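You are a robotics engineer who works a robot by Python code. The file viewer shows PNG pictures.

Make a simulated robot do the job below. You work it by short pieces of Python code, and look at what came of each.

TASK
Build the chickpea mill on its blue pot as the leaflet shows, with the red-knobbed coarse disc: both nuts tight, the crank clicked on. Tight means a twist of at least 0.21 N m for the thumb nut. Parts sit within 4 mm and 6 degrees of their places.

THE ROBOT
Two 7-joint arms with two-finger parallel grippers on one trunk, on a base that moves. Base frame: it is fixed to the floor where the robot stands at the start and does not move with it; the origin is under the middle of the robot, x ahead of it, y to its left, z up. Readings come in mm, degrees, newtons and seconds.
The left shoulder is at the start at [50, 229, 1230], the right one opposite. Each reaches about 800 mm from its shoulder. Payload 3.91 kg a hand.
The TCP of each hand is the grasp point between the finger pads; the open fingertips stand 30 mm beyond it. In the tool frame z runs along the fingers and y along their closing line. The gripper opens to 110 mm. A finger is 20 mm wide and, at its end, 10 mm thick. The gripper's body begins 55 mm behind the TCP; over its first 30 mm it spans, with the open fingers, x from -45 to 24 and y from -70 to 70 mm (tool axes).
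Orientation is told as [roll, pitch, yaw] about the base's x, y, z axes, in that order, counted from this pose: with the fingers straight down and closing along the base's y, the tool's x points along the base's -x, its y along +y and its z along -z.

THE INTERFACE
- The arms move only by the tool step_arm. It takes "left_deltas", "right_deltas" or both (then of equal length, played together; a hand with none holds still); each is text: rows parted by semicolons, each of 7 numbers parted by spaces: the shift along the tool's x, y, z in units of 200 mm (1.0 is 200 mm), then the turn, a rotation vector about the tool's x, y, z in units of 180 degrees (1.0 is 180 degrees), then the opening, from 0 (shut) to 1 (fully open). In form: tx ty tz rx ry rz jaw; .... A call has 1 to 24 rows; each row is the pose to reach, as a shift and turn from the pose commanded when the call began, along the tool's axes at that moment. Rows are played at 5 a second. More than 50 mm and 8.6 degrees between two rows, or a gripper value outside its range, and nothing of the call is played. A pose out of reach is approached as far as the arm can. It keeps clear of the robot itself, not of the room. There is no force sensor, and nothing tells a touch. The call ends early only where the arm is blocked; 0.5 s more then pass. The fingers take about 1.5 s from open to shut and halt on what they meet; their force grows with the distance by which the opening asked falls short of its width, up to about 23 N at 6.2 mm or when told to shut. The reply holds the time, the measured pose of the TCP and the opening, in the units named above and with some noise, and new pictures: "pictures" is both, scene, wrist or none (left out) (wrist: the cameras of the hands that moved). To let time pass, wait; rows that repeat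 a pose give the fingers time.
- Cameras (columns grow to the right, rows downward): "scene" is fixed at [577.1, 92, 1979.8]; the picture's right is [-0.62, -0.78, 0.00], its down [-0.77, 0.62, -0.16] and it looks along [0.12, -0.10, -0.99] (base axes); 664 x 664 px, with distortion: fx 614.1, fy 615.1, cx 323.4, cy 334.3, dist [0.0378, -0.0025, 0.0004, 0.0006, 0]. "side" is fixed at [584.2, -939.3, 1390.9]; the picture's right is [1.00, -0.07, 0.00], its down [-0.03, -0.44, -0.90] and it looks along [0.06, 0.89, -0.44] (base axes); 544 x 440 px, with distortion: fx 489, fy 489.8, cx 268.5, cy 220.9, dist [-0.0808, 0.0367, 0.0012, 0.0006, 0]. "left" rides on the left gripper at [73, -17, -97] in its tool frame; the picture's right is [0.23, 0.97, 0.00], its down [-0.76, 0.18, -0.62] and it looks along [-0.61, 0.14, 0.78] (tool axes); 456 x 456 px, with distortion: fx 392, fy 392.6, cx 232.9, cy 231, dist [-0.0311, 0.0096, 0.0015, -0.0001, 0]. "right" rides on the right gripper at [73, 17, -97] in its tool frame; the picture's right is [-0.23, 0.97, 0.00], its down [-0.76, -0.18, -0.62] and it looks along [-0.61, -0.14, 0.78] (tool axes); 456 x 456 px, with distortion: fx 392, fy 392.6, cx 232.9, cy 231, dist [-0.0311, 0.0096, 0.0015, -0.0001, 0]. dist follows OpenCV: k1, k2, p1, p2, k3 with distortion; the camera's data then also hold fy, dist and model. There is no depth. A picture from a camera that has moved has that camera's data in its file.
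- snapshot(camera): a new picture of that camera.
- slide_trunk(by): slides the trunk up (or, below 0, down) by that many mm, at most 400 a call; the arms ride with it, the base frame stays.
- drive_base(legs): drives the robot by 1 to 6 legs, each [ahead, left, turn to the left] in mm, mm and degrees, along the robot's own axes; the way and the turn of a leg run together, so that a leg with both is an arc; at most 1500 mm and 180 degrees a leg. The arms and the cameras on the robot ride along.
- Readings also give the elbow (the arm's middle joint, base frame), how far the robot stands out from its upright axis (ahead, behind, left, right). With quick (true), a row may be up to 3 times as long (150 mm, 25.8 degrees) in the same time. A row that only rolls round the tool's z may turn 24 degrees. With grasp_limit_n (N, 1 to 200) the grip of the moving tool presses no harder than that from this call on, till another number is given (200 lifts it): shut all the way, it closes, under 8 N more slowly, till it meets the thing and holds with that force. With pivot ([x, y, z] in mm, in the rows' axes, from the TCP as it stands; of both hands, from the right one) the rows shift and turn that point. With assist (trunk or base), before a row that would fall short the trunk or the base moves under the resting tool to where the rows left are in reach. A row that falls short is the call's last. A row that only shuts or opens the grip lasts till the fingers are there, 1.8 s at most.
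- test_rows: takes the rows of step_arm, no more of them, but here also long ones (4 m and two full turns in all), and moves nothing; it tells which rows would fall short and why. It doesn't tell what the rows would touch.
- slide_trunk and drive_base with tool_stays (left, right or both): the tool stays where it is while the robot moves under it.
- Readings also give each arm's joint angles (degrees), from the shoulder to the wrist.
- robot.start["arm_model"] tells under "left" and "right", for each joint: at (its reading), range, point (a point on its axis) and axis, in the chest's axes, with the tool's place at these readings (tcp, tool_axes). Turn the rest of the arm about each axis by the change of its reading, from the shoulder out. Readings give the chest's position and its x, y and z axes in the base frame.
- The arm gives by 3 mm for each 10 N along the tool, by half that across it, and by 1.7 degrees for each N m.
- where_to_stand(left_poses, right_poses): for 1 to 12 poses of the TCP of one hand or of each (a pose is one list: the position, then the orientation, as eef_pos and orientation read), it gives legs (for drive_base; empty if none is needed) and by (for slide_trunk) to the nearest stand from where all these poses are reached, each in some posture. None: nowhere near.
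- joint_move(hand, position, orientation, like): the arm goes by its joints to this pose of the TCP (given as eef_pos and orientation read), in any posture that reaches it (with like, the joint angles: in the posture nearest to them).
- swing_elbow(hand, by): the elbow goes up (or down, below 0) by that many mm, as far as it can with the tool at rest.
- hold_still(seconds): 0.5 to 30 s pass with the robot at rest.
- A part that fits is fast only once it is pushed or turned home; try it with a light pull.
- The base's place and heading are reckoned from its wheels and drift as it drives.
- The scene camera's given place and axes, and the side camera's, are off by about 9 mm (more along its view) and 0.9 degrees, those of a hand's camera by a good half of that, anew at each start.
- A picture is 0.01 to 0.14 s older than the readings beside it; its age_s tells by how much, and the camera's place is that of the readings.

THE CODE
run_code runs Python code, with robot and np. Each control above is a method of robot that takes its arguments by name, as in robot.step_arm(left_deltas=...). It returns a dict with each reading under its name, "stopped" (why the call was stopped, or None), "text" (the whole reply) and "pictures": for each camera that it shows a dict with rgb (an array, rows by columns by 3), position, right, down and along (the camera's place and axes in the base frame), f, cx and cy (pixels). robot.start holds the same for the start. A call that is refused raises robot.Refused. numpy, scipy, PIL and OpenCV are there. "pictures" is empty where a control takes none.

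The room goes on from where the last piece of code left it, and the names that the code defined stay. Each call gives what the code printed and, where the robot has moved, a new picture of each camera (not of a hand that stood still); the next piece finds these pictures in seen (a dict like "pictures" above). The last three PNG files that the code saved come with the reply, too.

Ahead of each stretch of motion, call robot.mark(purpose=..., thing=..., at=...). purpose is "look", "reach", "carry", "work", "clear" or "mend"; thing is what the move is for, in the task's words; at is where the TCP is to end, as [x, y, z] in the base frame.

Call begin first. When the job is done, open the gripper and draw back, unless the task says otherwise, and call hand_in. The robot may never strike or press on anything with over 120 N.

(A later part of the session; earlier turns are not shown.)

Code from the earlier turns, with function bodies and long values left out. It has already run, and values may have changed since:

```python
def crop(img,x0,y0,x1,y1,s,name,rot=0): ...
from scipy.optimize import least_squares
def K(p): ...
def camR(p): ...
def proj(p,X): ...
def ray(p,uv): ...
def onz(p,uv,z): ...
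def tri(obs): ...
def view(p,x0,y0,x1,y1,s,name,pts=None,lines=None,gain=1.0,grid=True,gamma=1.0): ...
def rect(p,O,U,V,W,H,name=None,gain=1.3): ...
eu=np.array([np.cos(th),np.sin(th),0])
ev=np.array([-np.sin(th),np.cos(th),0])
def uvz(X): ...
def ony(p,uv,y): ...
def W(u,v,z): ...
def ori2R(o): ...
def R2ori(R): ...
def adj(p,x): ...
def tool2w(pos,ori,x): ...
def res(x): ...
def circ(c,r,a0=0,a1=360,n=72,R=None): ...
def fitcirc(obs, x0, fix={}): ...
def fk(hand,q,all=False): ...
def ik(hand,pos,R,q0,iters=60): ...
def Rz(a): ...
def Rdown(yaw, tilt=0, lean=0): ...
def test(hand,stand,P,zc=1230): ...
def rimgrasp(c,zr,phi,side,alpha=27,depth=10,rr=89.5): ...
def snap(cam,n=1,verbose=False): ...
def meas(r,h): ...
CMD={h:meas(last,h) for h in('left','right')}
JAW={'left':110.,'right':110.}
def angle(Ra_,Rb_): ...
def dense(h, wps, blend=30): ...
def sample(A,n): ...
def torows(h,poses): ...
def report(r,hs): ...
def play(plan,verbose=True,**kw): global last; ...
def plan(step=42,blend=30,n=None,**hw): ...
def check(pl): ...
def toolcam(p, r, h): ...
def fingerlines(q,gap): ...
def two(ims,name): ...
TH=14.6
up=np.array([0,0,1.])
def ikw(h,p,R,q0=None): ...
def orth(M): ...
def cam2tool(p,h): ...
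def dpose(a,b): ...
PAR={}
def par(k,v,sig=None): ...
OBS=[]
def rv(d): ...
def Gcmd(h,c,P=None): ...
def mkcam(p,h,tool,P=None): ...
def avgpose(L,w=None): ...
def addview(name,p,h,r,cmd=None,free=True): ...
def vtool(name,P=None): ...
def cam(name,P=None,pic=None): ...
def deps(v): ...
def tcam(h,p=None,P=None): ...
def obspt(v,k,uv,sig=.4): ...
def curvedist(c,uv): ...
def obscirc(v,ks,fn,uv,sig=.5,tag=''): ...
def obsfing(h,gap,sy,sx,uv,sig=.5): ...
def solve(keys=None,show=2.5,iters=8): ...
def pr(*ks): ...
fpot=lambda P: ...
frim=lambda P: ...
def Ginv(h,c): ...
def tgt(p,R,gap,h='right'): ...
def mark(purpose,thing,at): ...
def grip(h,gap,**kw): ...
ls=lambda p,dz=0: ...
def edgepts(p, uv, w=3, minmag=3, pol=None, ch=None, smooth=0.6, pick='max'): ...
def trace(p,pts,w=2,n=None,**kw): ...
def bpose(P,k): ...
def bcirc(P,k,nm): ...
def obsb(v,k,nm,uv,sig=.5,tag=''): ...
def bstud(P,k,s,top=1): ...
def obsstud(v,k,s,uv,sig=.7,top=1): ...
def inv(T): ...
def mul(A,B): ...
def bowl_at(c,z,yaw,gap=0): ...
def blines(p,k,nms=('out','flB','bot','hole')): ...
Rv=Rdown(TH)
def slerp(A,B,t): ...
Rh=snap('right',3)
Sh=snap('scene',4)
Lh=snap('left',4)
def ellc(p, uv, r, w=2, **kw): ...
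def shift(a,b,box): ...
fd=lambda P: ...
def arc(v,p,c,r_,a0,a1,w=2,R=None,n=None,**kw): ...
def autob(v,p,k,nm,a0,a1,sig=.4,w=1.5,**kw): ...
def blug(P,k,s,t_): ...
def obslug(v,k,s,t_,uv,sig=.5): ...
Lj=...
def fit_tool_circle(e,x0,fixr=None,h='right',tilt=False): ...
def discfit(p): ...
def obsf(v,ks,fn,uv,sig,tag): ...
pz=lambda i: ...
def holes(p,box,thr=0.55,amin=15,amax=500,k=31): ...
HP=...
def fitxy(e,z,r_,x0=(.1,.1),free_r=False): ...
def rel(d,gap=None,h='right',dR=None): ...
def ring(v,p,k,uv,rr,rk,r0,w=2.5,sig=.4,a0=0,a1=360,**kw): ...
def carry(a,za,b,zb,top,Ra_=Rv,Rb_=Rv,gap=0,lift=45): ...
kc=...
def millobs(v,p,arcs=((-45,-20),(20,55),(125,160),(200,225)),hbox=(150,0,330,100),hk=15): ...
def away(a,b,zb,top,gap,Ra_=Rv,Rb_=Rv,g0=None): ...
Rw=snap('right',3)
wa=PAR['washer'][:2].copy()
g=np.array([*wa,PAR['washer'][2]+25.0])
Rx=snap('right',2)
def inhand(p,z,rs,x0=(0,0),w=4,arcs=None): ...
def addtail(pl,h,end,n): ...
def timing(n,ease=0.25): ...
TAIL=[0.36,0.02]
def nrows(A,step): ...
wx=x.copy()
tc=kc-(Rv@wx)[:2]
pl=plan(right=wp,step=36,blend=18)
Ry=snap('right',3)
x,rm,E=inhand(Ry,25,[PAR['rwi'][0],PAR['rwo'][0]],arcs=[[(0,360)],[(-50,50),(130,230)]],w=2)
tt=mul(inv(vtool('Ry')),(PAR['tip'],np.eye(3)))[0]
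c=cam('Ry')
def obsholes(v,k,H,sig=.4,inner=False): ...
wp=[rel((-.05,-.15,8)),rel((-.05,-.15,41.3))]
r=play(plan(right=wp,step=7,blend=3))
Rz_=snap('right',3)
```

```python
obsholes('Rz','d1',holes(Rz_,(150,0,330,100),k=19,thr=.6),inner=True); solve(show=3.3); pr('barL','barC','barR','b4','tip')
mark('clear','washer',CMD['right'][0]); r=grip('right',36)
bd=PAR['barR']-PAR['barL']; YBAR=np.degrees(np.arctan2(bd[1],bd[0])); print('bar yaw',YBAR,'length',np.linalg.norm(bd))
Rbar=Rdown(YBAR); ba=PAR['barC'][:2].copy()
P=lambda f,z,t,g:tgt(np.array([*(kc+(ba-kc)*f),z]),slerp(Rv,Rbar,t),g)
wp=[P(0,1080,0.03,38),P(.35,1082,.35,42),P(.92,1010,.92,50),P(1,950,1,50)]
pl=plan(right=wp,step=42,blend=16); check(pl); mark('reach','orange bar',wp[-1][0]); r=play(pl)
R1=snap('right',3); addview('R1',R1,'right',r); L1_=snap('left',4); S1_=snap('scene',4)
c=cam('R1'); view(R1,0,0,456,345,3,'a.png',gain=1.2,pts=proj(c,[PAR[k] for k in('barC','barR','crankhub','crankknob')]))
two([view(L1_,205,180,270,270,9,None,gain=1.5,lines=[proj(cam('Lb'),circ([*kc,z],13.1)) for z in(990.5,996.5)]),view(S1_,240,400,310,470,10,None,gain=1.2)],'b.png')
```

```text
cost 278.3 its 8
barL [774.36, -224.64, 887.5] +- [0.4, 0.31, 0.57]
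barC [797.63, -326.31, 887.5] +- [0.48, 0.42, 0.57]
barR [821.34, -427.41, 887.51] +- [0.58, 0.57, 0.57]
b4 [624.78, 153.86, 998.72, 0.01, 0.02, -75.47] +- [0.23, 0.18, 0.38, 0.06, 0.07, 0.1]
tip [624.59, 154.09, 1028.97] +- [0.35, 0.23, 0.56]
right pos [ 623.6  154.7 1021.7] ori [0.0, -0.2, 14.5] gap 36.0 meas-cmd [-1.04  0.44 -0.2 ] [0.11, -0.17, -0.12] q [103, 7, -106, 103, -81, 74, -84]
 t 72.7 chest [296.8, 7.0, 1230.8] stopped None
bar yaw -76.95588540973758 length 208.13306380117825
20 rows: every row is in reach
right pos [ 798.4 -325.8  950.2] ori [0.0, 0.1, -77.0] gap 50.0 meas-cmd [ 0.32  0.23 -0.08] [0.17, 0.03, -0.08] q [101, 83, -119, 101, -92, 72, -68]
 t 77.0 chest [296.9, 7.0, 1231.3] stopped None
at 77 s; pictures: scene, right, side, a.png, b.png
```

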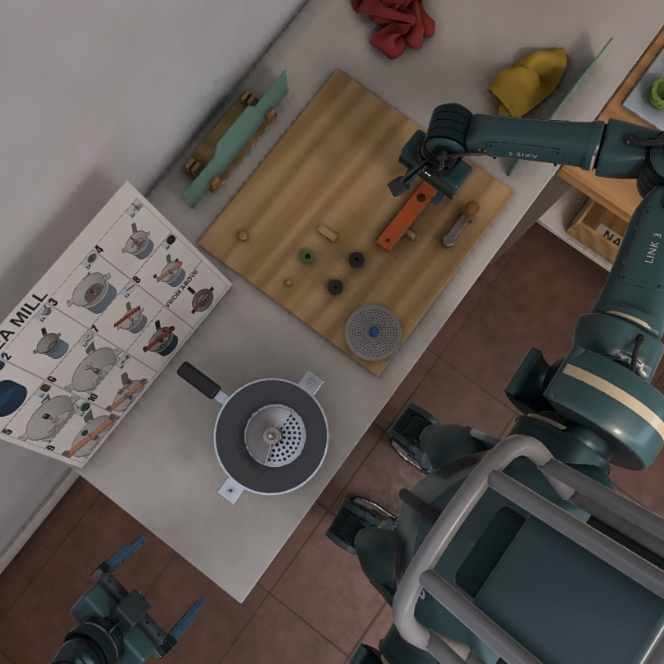

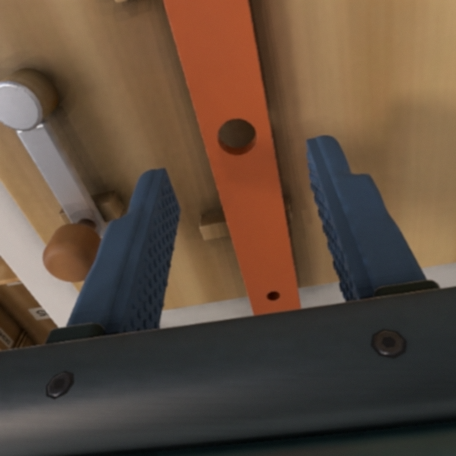

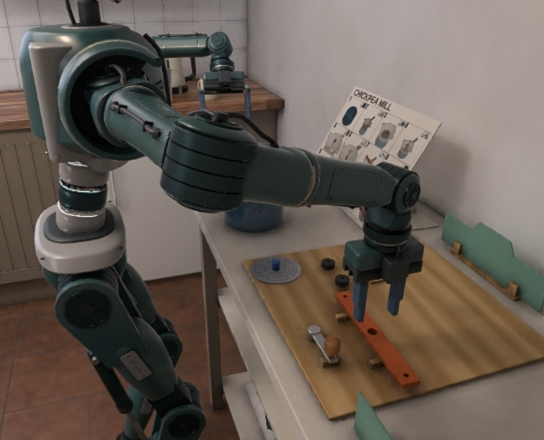

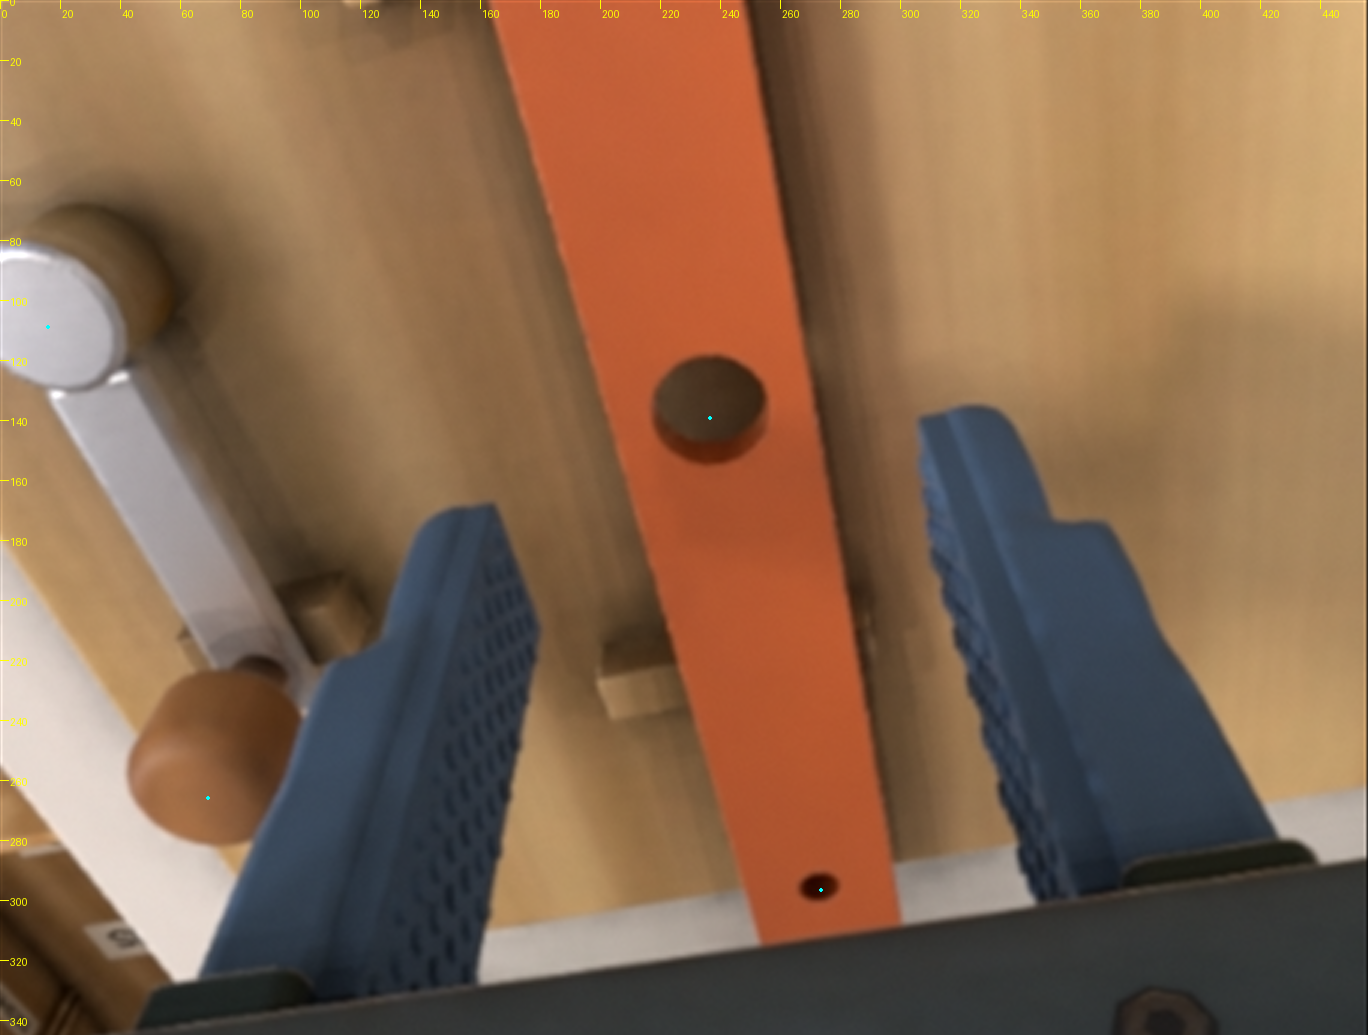

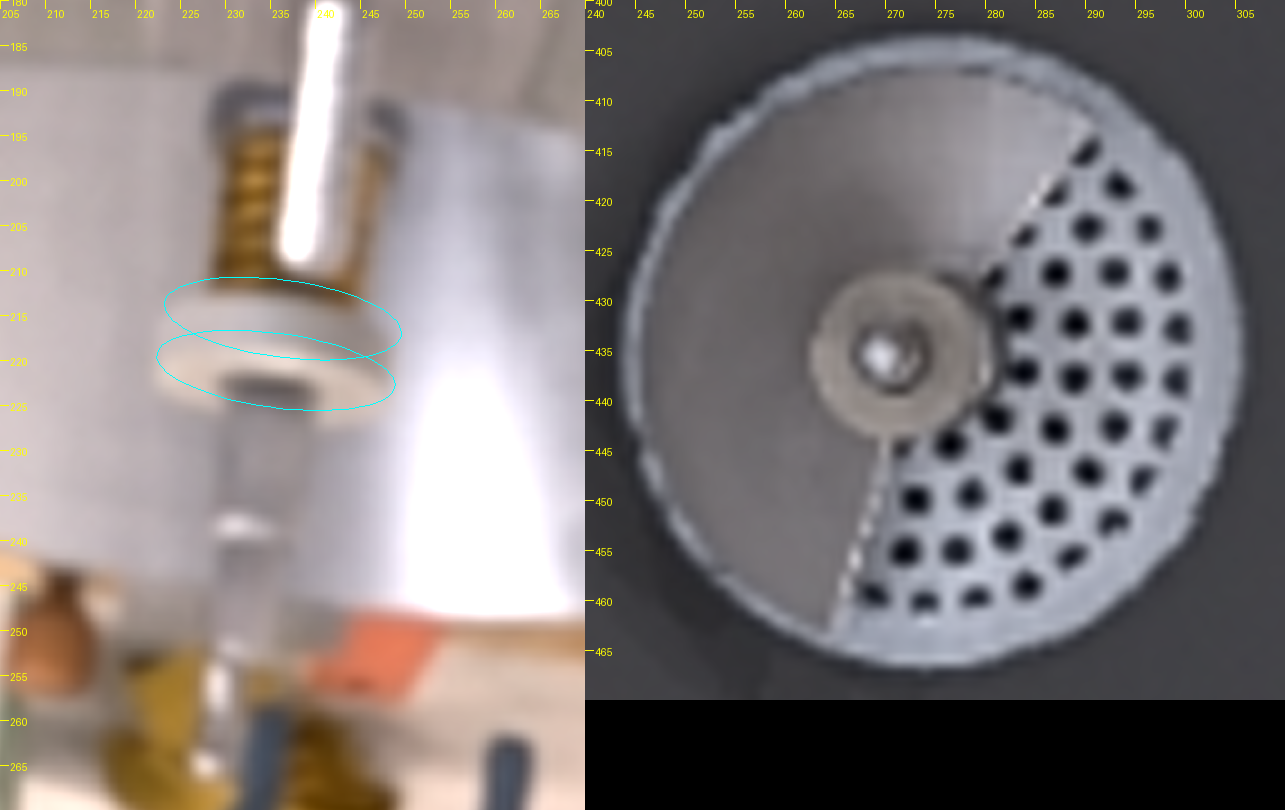

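```python
E=[ring('R1',R1,'barC',(236.5,136.5),(19,18.3),'rbc',8.5,ch=[1,0,0]),ring('R1',R1,'barR',(273,295.2),(6.5,4.7),'rbe',4,w=2,ch=[1,0,0])]
E.append(ring('Rh',Rh,'barL',(203.7,284.4),(6.8,4.7),'rbe',4,w=2,ch=[1,0,0]))
OBS.append(('barmid',['barL','barR','barC'],lambda P:((P['barL']+P['barR'])/2-P['barC'])[:2]/.08))
OBS.append(('barlen',['barL','barR','B'],lambda P:np.array([(np.linalg.norm(P['barL']-P['barR'])/2-P['B'][11])/.08])))
par('rch',[10.5]); eh=trace(R1,[(1,125),(12,129),(25,130),(37,124),(42,110),(35,94),(20,83),(3,80.5)],2); obscirc('R1',['crankhub','rch'],lambda P:(P['crankhub'],P['rch'][0]),eh,.8,'t')
solve(show=3.3); pr('barL','barC','barR','rbc','rbe','crankhub','rch','heright','B','vR1'); print(dpose(vtool('R1'),Gcmd('right',CMD['right'])))
def barfit(p,z,x0=0,rows=None):
    # the bar in the tool frame: centre hole (x,y,z), yaw, half width, pitch
    q=tcam('right'); xs=np.linspace(*(rows or (-45,55)),40)
    Es=[edgepts(p,proj(q,np.c_[xs,0*xs+s*HW[0],0*xs+z]),4,ch=[.7,-.3,-.4],minmag=2) for s in(-1,1)]
    Eh=edgepts(p,proj(q,circ([x0,0,z],PAR['rbc'][0],n=40)),4,ch=[1,0,0])
    def f(x):
        R=Rz(x[3])@rv([0,x[5],0]); t=np.linspace(-130,130,400)
        r_=[curvedist(proj(q,x[:3]+np.c_[t,0*t+s*x[4],0*t]@R.T),e) for s,e in zip((-1,1),Es)]
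        return np.r_[r_[0],r_[1],curvedist(proj(q,circ(x[:3],PAR['rbc'][0],n=361,R=R)),Eh),(x[4]-HW[0])/HW[1],x[5]/3]
    s=least_squares(f,[x0,0,z,0,HW[0],0],loss='soft_l1',f_scale=.5,jac=lambda x:np.array([(f(x+d)-f(x-d))/.02 for d in np.eye(6)*.01]).T)
    return s.x,np.sqrt(np.mean(s.fun**2)),np.vstack(Es+[Eh])
HW=[15,1.]
zb=mul(inv(vtool('R1')),(PAR['barC'],np.eye(3)))[0]; print(zb)
x,rm,Eb=barfit(R1,zb[2],zb[0],(-110,55)); print(x,rm)
view(R1,0,0,456,345,3,'a.png',gain=1.2,pts=np.vstack([Eb,eh,E[1]]))
```

```text
cost 297.6 its 8
  big R1:c:barCrbc 3.5
barL [774.18, -224.44, 887.49] +- [0.24, 0.24, 0.47]
barC [797.53, -325.89, 887.48] +- [0.22, 0.28, 0.48]
barR [820.96, -427.33, 887.5] +- [0.29, 0.39, 0.47]
rbc [8.52] +- [0.07]
rbe [3.79] +- [0.07]
crankhub [704.05, -312.73, 887.12] +- [0.38, 0.36, 0.64]
rch [10.56] +- [0.23]
heright [0.23, -2.98, -1.22, 0.0, 0.41, -0.63] +- [0.19, 0.12, 0.4, 0.04, 0.04, 0.05]
B [90.75, 87.59, 77.85, -54.76, -53.55, 52.63, -71.44, 43.75, -85.37, 55.91, -89.17, 104.11, 21.36] +- [0.09, 0.1, 0.28, 0.32, 0.6, 0.62, 0.59, 0.13, 0.26, 0.88, 0.5, 0.17, 0.26]
vR1 [-0.0, -0.36, 0.36, -0.05, -0.04, 0.02] +- [0.22, 0.29, 0.32, 0.06, 0.07, 0.06]
([0.67, -0.19, 0.23], [0.03, 0.03, -0.04])
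[ 0.74 -0.65 62.74]
[ 1.12 -0.45 61.87  0.05 14.9   0.14] 0.317669828224663
at 77 s; pictures: a.png
```

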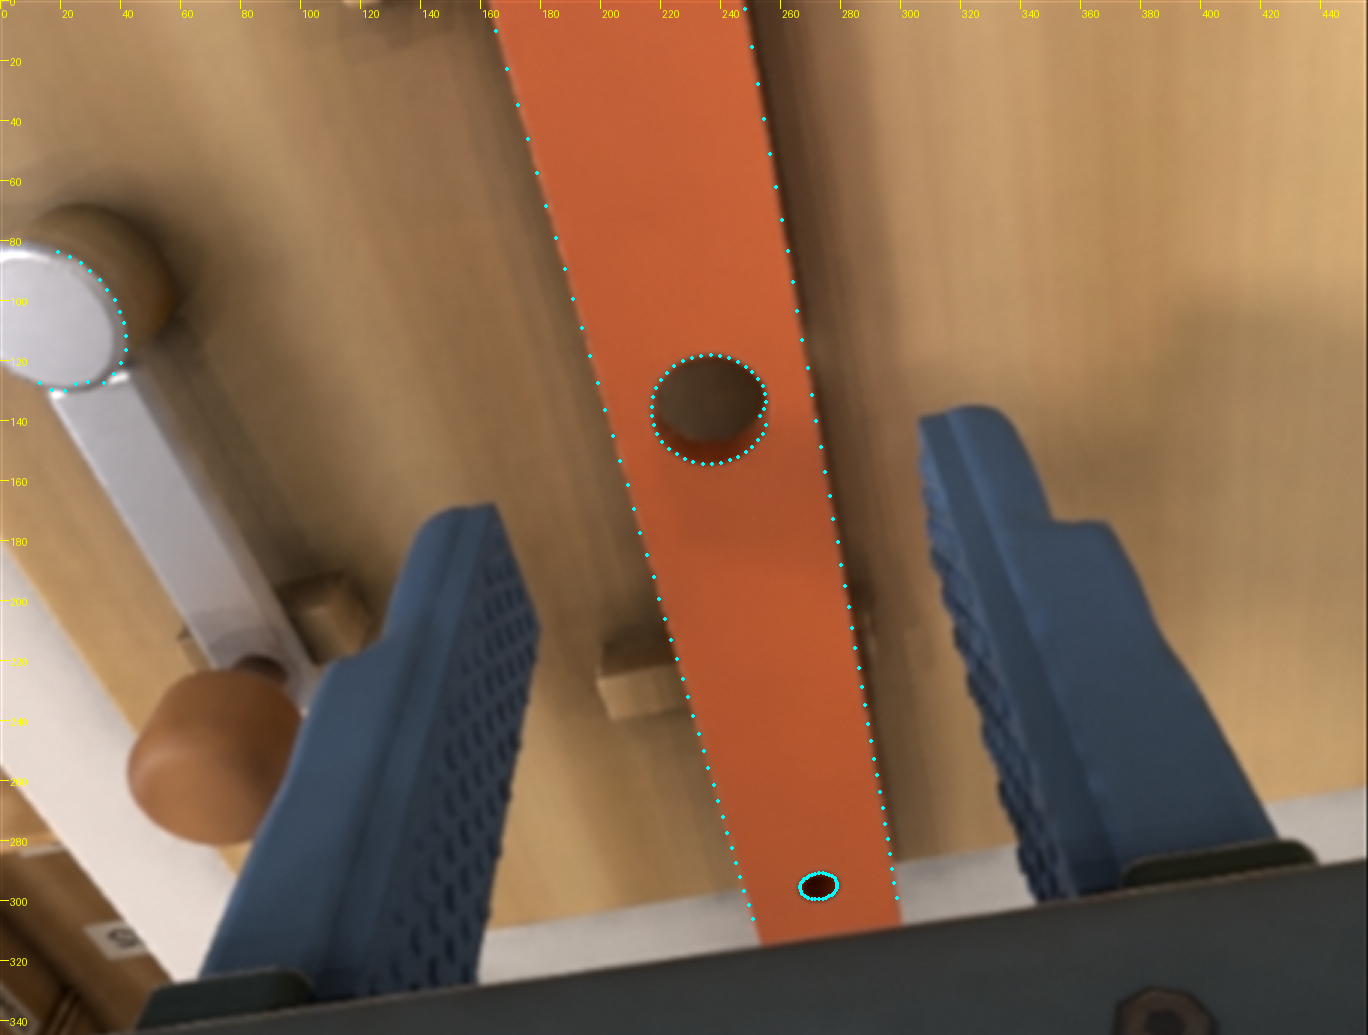

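```python
ba=PAR['barC'][:2].copy(); g=np.array([*ba,908.5])
mark('reach','orange bar',g); r=play(plan(right=[tgt(g,Rbar,42)],step=14))
r=grip('right',0,grasp_limit_n=200); R2=snap('right',2)
HW=[14.9,.1]; x,rm,Eb=barfit(R2,21,0); print(x,rm)
if 26<r['right_finger_gap']<32:
    Tbar=(x[:3],Rz(x[3]))
    bc=PAR['b4'][:2].copy(); Rm_=Rdown(PAR['b4'][5]); Rput=Rm_@Rz(-x[3]); tc=bc-(Rput@x[:3])[:2]
    wp=carry(ba,908.5,tc,1024+6+x[2],1084,Rbar,Rput,lift=60)
    wp[1]=tgt(np.array([*(ba+(tc-ba)*.2),1062.]),slerp(Rbar,Rput,.3),0); wp[2]=tgt(np.array([*(ba+(tc-ba)*.45),1084.]),slerp(Rbar,Rput,.6),0)
    pl=plan(right=wp,step=36,blend=16); check(pl); mark('carry','orange bar',wp[-1][0]); r=play(pl)
    R3=snap('right',4); addview('R3',R3,'right',r); L3=snap('left',4); S3=snap('scene',4)
    x3,rm,Eb=barfit(R3,21,0); print(x3,rm)
    view(R3,0,0,456,345,3,'a.png',gain=1.3,pts=Eb)
    view(L3,195,155,285,285,9,'b.png',gain=1.5)
    view(S3,205,360,350,510,7,'c.png',gain=1.3,pts=proj(cam('S'),[bstud(PAR,'b4',s,1)+10*up for s in(-1,1)]))
```

```text
right pos [ 797.7 -326.8  909.8] ori [0.0, 0.1, -76.9] gap 41.9 meas-cmd [-0.23 -1.13  1.01] [0.17, 0.03, 0.03] q [95, 81, -121, 98, -93, 65, -68]
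 t 78.7 chest [296.8, 7.0, 1231.3] stopped None
right pos [ 797.7 -326.7  909.8] ori [0.0, 0.1, -76.9] gap 29.4 meas-cmd [-0.23 -1.03  1.01] [0.17, 0.03, 0.03] q [95, 81, -121, 98, -93, 65, -68]
 t 79.5 chest [296.8, 7.0, 1231.3] stopped None
[ 0.74  0.07 20.58 -0.02 14.91 -0.52] 0.7744391777432607
25 rows: every row is in reach
right pos [ 624.3  152.  1050.6] ori [0.0, -0.1, -75.7] gap 29.4 meas-cmd [-0.78 -1.47  0.35] [-0.03, -0.02, -0.23] q [105, 8, -103, 103, -78, 77, 5]
 t 85.5 chest [295.8, 7.0, 1232.2] stopped None
[ 0.85  0.07 20.57 -0.01 14.88 -0.17] 0.3770290979460211
at 86 s; pictures: scene, right, side, a.png, b.png, c.png
```

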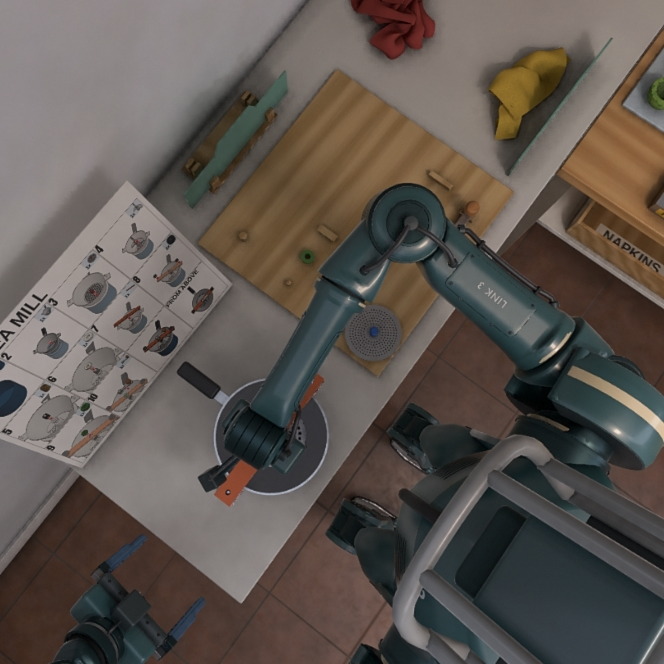

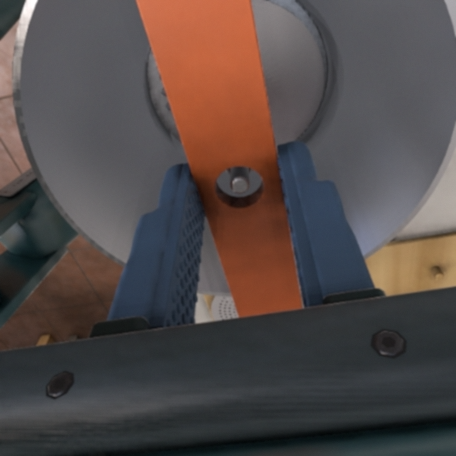

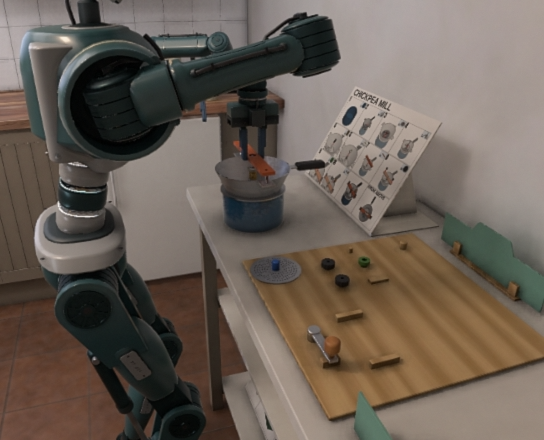

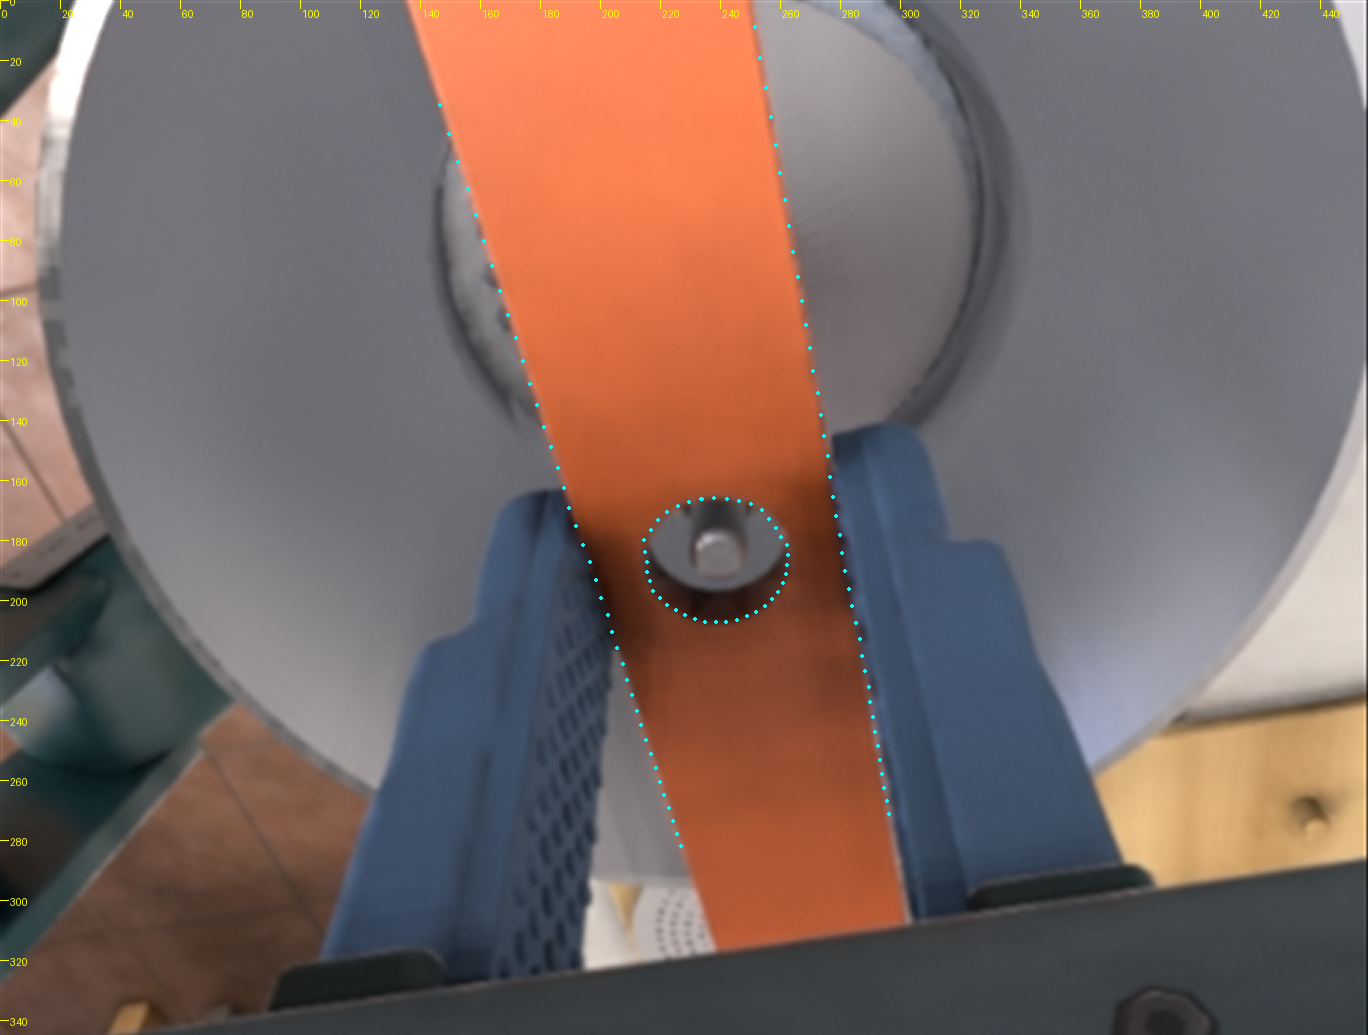

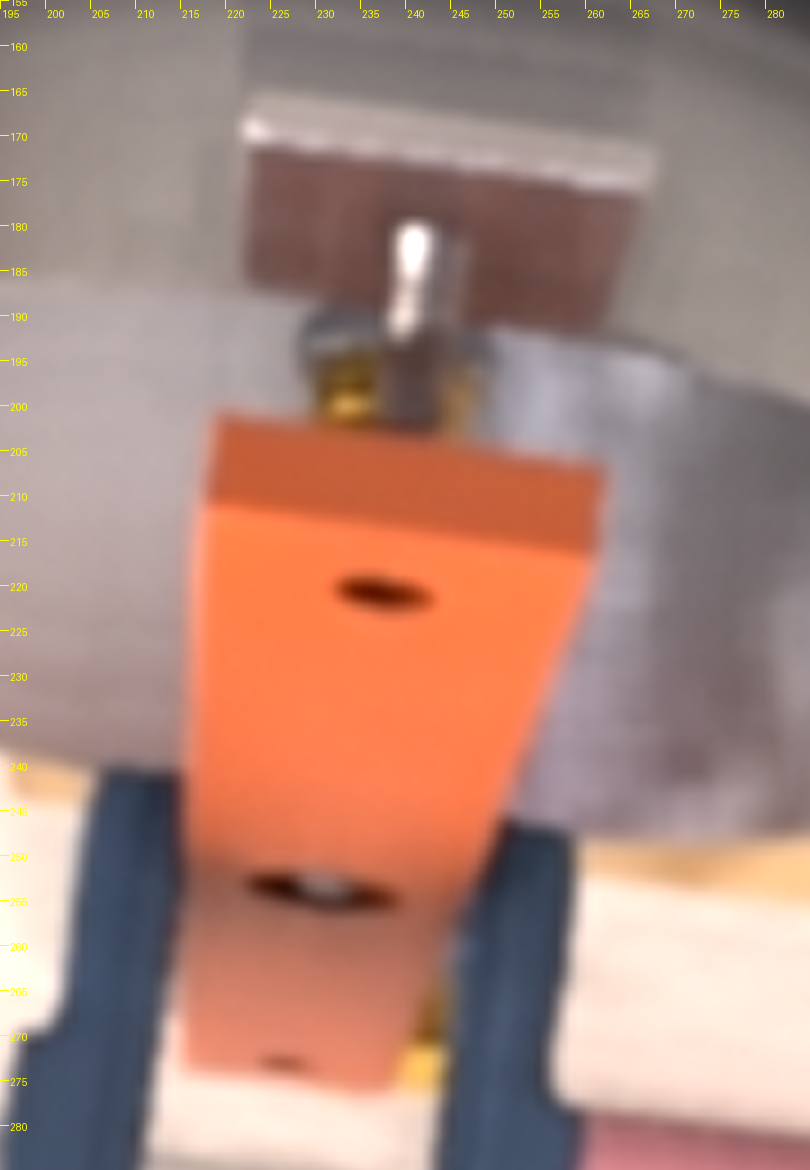

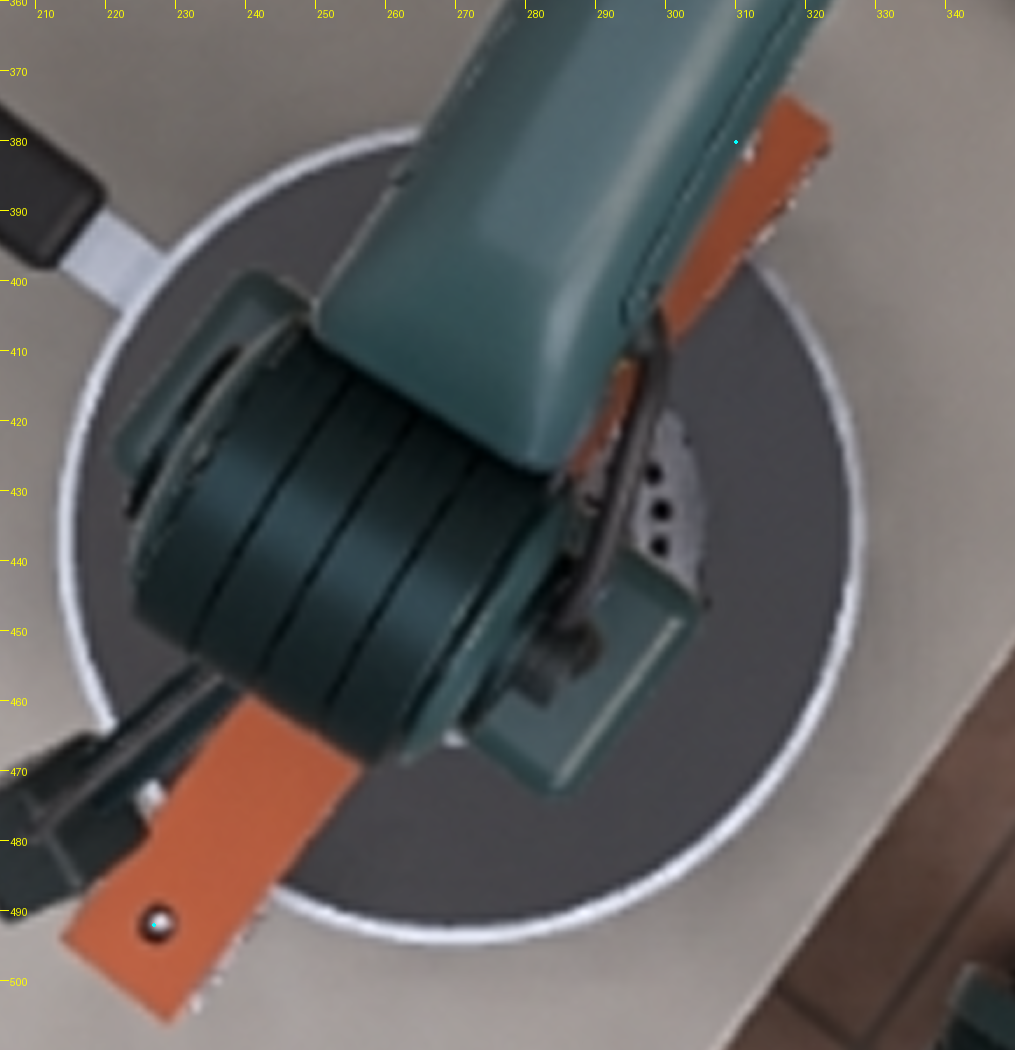

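```python
print('left drift',shift(Lh,L3,(150,125,330,160)),'scene',shift(Sh,S3,(300,440,335,500)))
EA=[autob('R3',R3,'b4','out',a,b,.6,w=3) for a,b in((20,60),(-60,-25),(-85,-65))]+[autob('R3',R3,'b4','in',a,b,.6,w=2) for a,b in((-130,-50),(50,75),(115,130))]
obspt('R3','tip',np.array((239.3,184.6)),.7)
Tbar=(x3[:3],Rz(x3[3])@rv([0,x3[5],0]))
par('barh',[0,0,0,0,0,0],[.15,.1,.3,.3,.3,.08])
def barpt(P,xl,yl=0,zl=0,v='R3'):
    d=P['barh']; return mul(vtool(v,P),(Tbar[0]+d[:3]+rv(d[3:])@Tbar[1]@np.array([xl,yl,zl],float),np.eye(3)))[0]
hl,_=ellc(L3,(237.7,221),(5.5,2),1.5,ch=[1,0,0]); hs,_=ellc(S3,(227.5,491.8),2.8,1.2,ch=[1,0,-1]); print(hl,hs)
dd=['vR3','barh','B']
obsf('Lb',dd,lambda P:barpt(P,P['B'][11]),hl,.3,'barL'); obsf('Lb',dd,lambda P:barpt(P,-P['B'][11]),(226.6,273.1),.4,'barR'); obsf('Lb',dd,lambda P:barpt(P,0),(230.8,254.3),.4,'barC')
obsf('S',dd,lambda P:barpt(P,P['B'][11]),hs,.3,'barL')
solve(show=3.6); pr('b4','vR3','barh'); print(dpose(vtool('R3'),Gcmd('right',CMD['right'])))
for s_ in(1,-1): print('stud-hole (u,v,z)',uvz(bstud(PAR,'b4',-s_)-barpt(PAR,s_*PAR['B'][11])))
c=cam('Lb'); print('left cam: stud line at bar height',proj(c,[bstud(PAR,'b4',s,1)+10*up for s in(-1,1)]),'holes',hl,(226.6,273.1),'stud tops',proj(c,[bstud(PAR,'b4',s,1) for s in(-1,1)]))
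view(R3,0,0,456,345,2.5,'a.png',gain=1.3,pts=np.vstack(EA))
two([view(Lj,225,170,255,220,16,None,gain=1.3,pts=proj(c,[bstud(PAR,'b4',-1,t) for t in(0,.5,1)])),view(Lh,215,240,245,275,16,None,gain=1.3,pts=proj(c,[bstud(PAR,'b4',1,t) for t in(0,.5,1)]))],'b.png')
```

```text
left drift ([0.09000000357627869, 0.10000000149011612], 0.995) scene ([0.23999999463558197, -0.6800000071525574], 0.901)
[237.71 220.97] [227.49 491.93]
cost 329.0 its 8
  big R3:b4:out-60 [ 6.8  6.5  1.9 -0.3]
Traceback (most recent call last):
  File "code54", line 13, in <module>
    solve(show=3.6); pr('b4','vR3','barh'); print(dpose(vtool('R3'),Gcmd('right',CMD['right'])))
    ~~~~~^^^^^^^^^^
  File "code21", line 76, in solve
    if np.abs(r0).max()>show: print('  big',nm,r0.round(1) if len(r0)<10 else np.abs(r0).max().round(1))
       ~~~~~~~~~~~~~~^^
ValueError: zero-size array to reduction operation maximum which has no identity
at 86 s; pictures: none, as the robot has not moved
```

```python
OBS[:]=[o for o in OBS if o[0]!='R3:b4:out-60' and len(np.atleast_1d(o[2](PAR)))>0]
solve(show=3.6); pr('b4','vR3','barh'); print(dpose(vtool('R3'),Gcmd('right',CMD['right'])))
for s_ in(1,-1): print('stud-hole (u,v,z)',uvz(bstud(PAR,'b4',-s_)-barpt(PAR,s_*PAR['B'][11])))
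c=cam('Lb'); print('left cam: stud line at bar height',proj(c,[bstud(PAR,'b4',s,1)+10*up for s in(-1,1)]),'holes',hl,(226.6,273.1),'stud tops',proj(c,[bstud(PAR,'b4',s,1) for s in(-1,1)]))
view(R3,0,0,456,345,2.5,'a.png',gain=1.3,pts=np.vstack(EA))
two([view(Lj,225,170,255,220,16,None,gain=1.3,pts=proj(c,[bstud(PAR,'b4',-1,t) for t in(0,.5,1)])),view(Lh,215,240,245,275,16,None,gain=1.3,pts=proj(c,[bstud(PAR,'b4',1,t) for t in(0,.5,1)]))],'b.png')
```

```text
cost 304.2 its 8
b4 [624.82, 153.86, 998.8, 0.01, 0.04, -75.48] +- [0.12, 0.17, 0.31, 0.06, 0.06, 0.1]
vR3 [0.02, 0.38, -0.61, 0.06, 0.01, 0.04] +- [0.17, 0.24, 0.2, 0.06, 0.06, 0.06]
barh [-0.04, -0.02, 0.01, -0.0, 0.11, 0.03] +- [0.14, 0.09, 0.25, 0.3, 0.14, 0.07]
([-0.29, -0.33, -0.24], [-0.01, -0.02, -0.11])
stud-hole (u,v,z) [ 0.14  0.19 -9.41]
stud-hole (u,v,z) [ 0.66  0.19 -9.77]
left cam: stud line at bar height [[237.76 221.69]
 [227.52 273.6 ]] holes [237.71 220.97] (226.6, 273.1) stud tops [[239.53 208.41]
 [228.61 265.55]]
at 86 s; pictures: a.png, b.png
```

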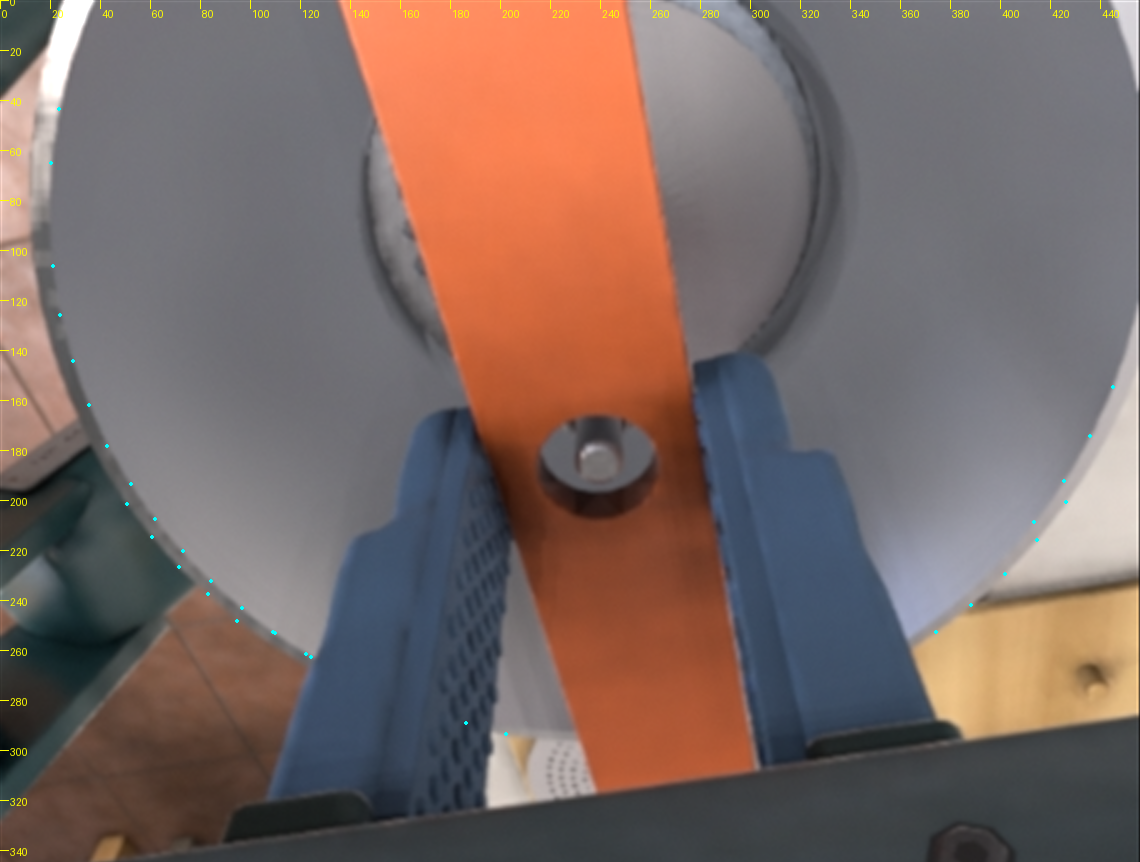

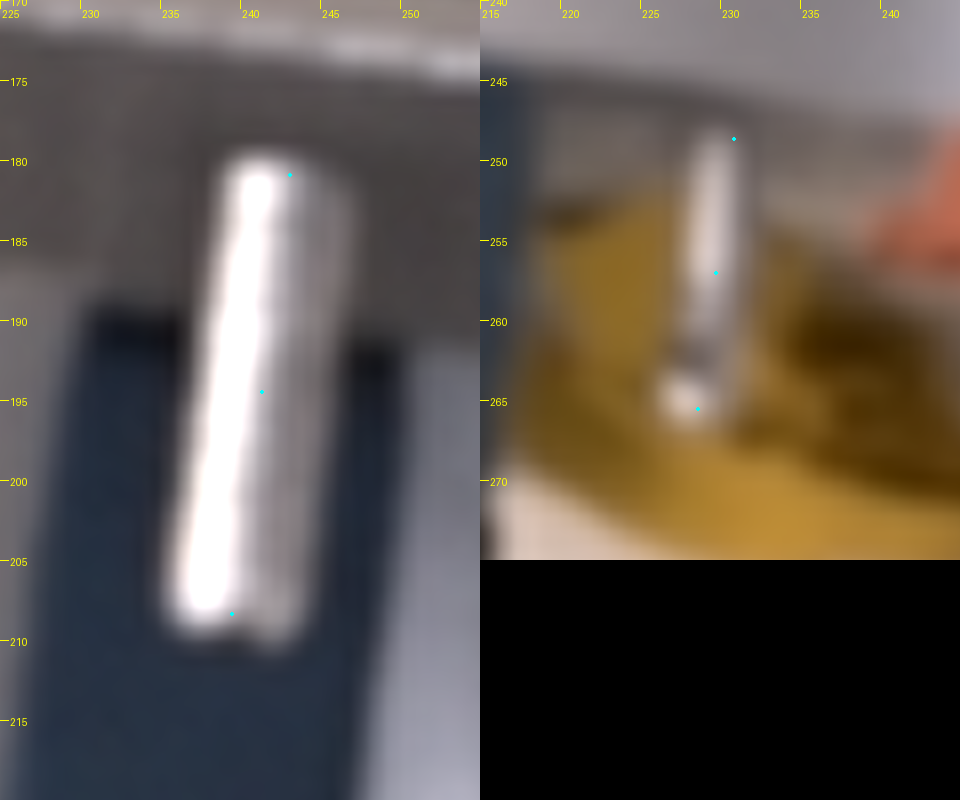

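```python
def relw(d,dyaw=0,gap=None,h='right'): return (CMD[h][0]+np.array(d,float),Rz(dyaw)@CMD[h][1],JAW[h] if gap is None else gap)
d=0.35*eu+0.15*ev
wp=[relw(d-1*up,.12),relw(d-8*up,.12)]; mark('carry','orange bar',wp[-1][0]-15.8*up)
r=play(plan(right=wp,n=4,blend=1))
R4=snap('right',3); L4=snap('left',3); x4,rm,Eb=barfit(R4,21,0); print(x4,rm)
view(L4,195,155,285,285,8,'b.png',gain=1.5)
```

```text
right pos [ 623.6  152.4 1042.1] ori [0.0, -0.1, -75.6] gap 29.4 meas-cmd [-1.78 -1.3  -0.15] [-0.03, -0.02, -0.25] q [105, 7, -104, 103, -78, 75, 5]
 t 86.7 chest [296.2, 7.1, 1228.3] stopped None
[ 1.07  0.12 20.29 -0.01 14.86 -0.12] 0.7575985221954559
at 87 s; pictures: scene, right, side, b.png
```

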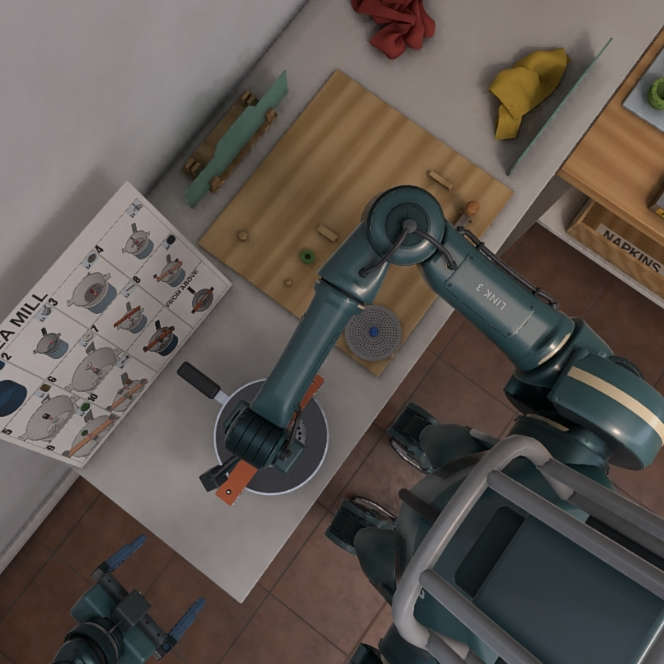

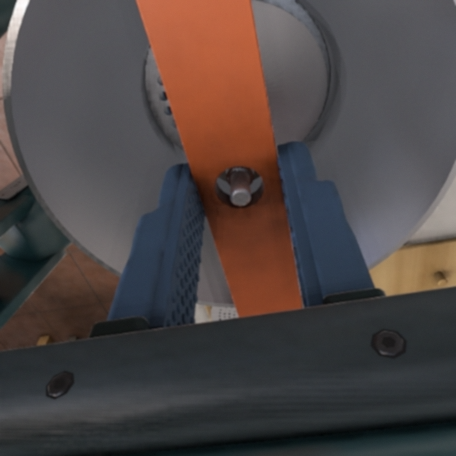

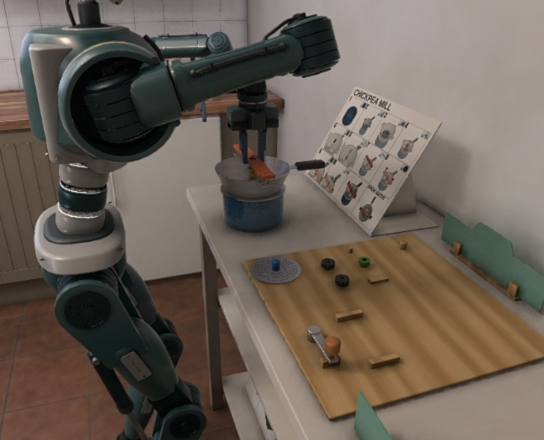

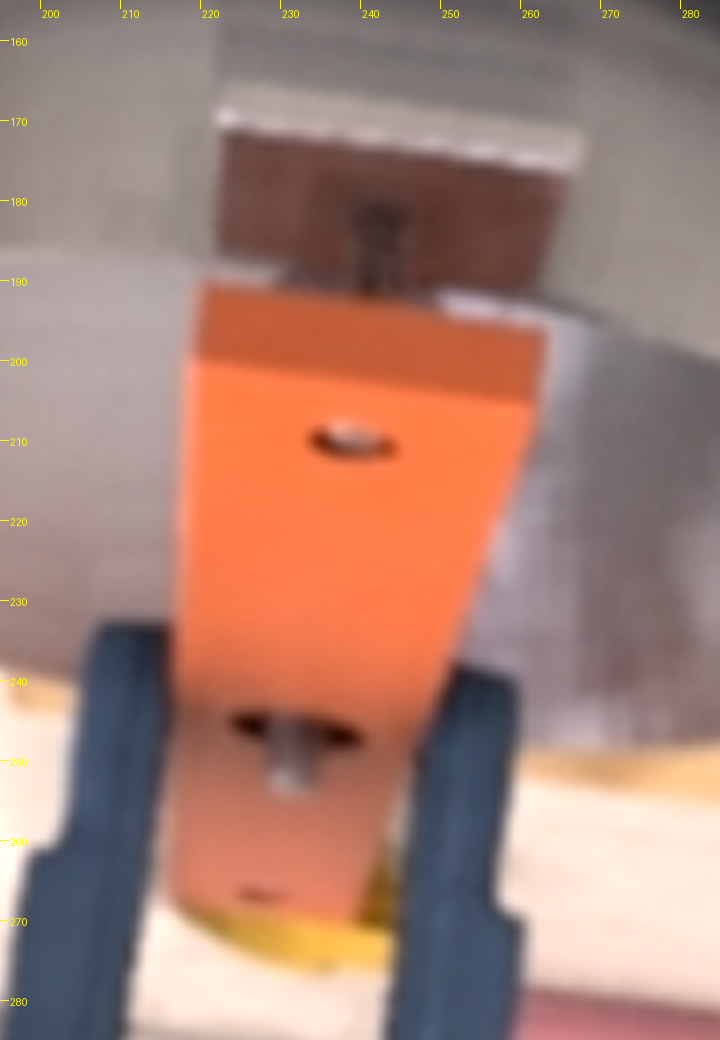

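```python
wp=[relw(-15.8*up)]; r=play(plan(right=wp,step=7))
R5=snap('right',2); x5,rm,Eb=barfit(R5,21,0); print(x5,rm); L5=snap('left',2)
if abs(x5[5])<1.2:
    mark('clear','orange bar',CMD['right'][0]); r=grip('right',42)
    Rn_=Rdown(TH+40); na=PAR['nutA'][:2].copy(); R0_=Gcmd('right',CMD['right'])[1]
    P=lambda f,z,t,g:tgt(np.array([*(kc+(na-kc)*f),z]),slerp(R0_,Rn_,t),g)
    wp=[P(0,1052,0,42),P(0,1078,0.08,42),P(.5,1078,.5,44),P(.95,1000,.9,46),P(1,932,1,46)]
    pl=plan(right=wp,step=44,blend=14); check(pl); mark('reach','thumb nut',wp[-1][0]); r=play(pl)
    R6=snap('right',4); addview('R6',R6,'right',r); L6=snap('left',4); S6=snap('scene',4)
    c=cam('R6'); view(R6,40,60,400,300,3.8,'a.png',gain=1.8,gamma=.8,pts=proj(c,[PAR[k] for k in('nutA','nutB','green')]))
    view(L6,195,155,285,285,8,'b.png',gain=1.5)
    view(S6,205,360,350,510,7,'c.png',gain=1.3,lines=blines(cam('S'),'b4',('out',)))
```

```text
right pos [ 625.2  151.5 1028.2] ori [0.0, 0.0, -75.7] gap 29.4 meas-cmd [-0.18 -2.2   1.75] [0.07, 0.01, -0.35] q [104, 7, -105, 103, -79, 74, 6]
 t 87.7 chest [296.2, 6.9, 1228.5] stopped None
[ 1.26  0.19 19.71 -0.03 14.79 -0.44] 0.7794039719756233
right pos [ 625.   152.5 1026. ] ori [-0.1, 0.1, -75.3] gap 41.8 meas-cmd [-0.38 -1.2  -0.45] [0.14, 0.13, 0.05] q [104, 7, -106, 103, -80, 74, 5]
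 t 88.3 chest [296.2, 7.0, 1228.4] stopped None
23 rows: every row is in reach
right pos [768.  -95.5 932.2] ori [0.0, 0.2, 54.6] gap 45.9 meas-cmd [ 0.62 -0.42  0.2 ] [-0.09, 0.12, -0.03] q [89, 53, -109, 110, -97, 71, -160]
 t 93.2 chest [295.7, 7.7, 1229.4] stopped None
at 93 s; pictures: scene, right, side, a.png, b.png, c.png
```

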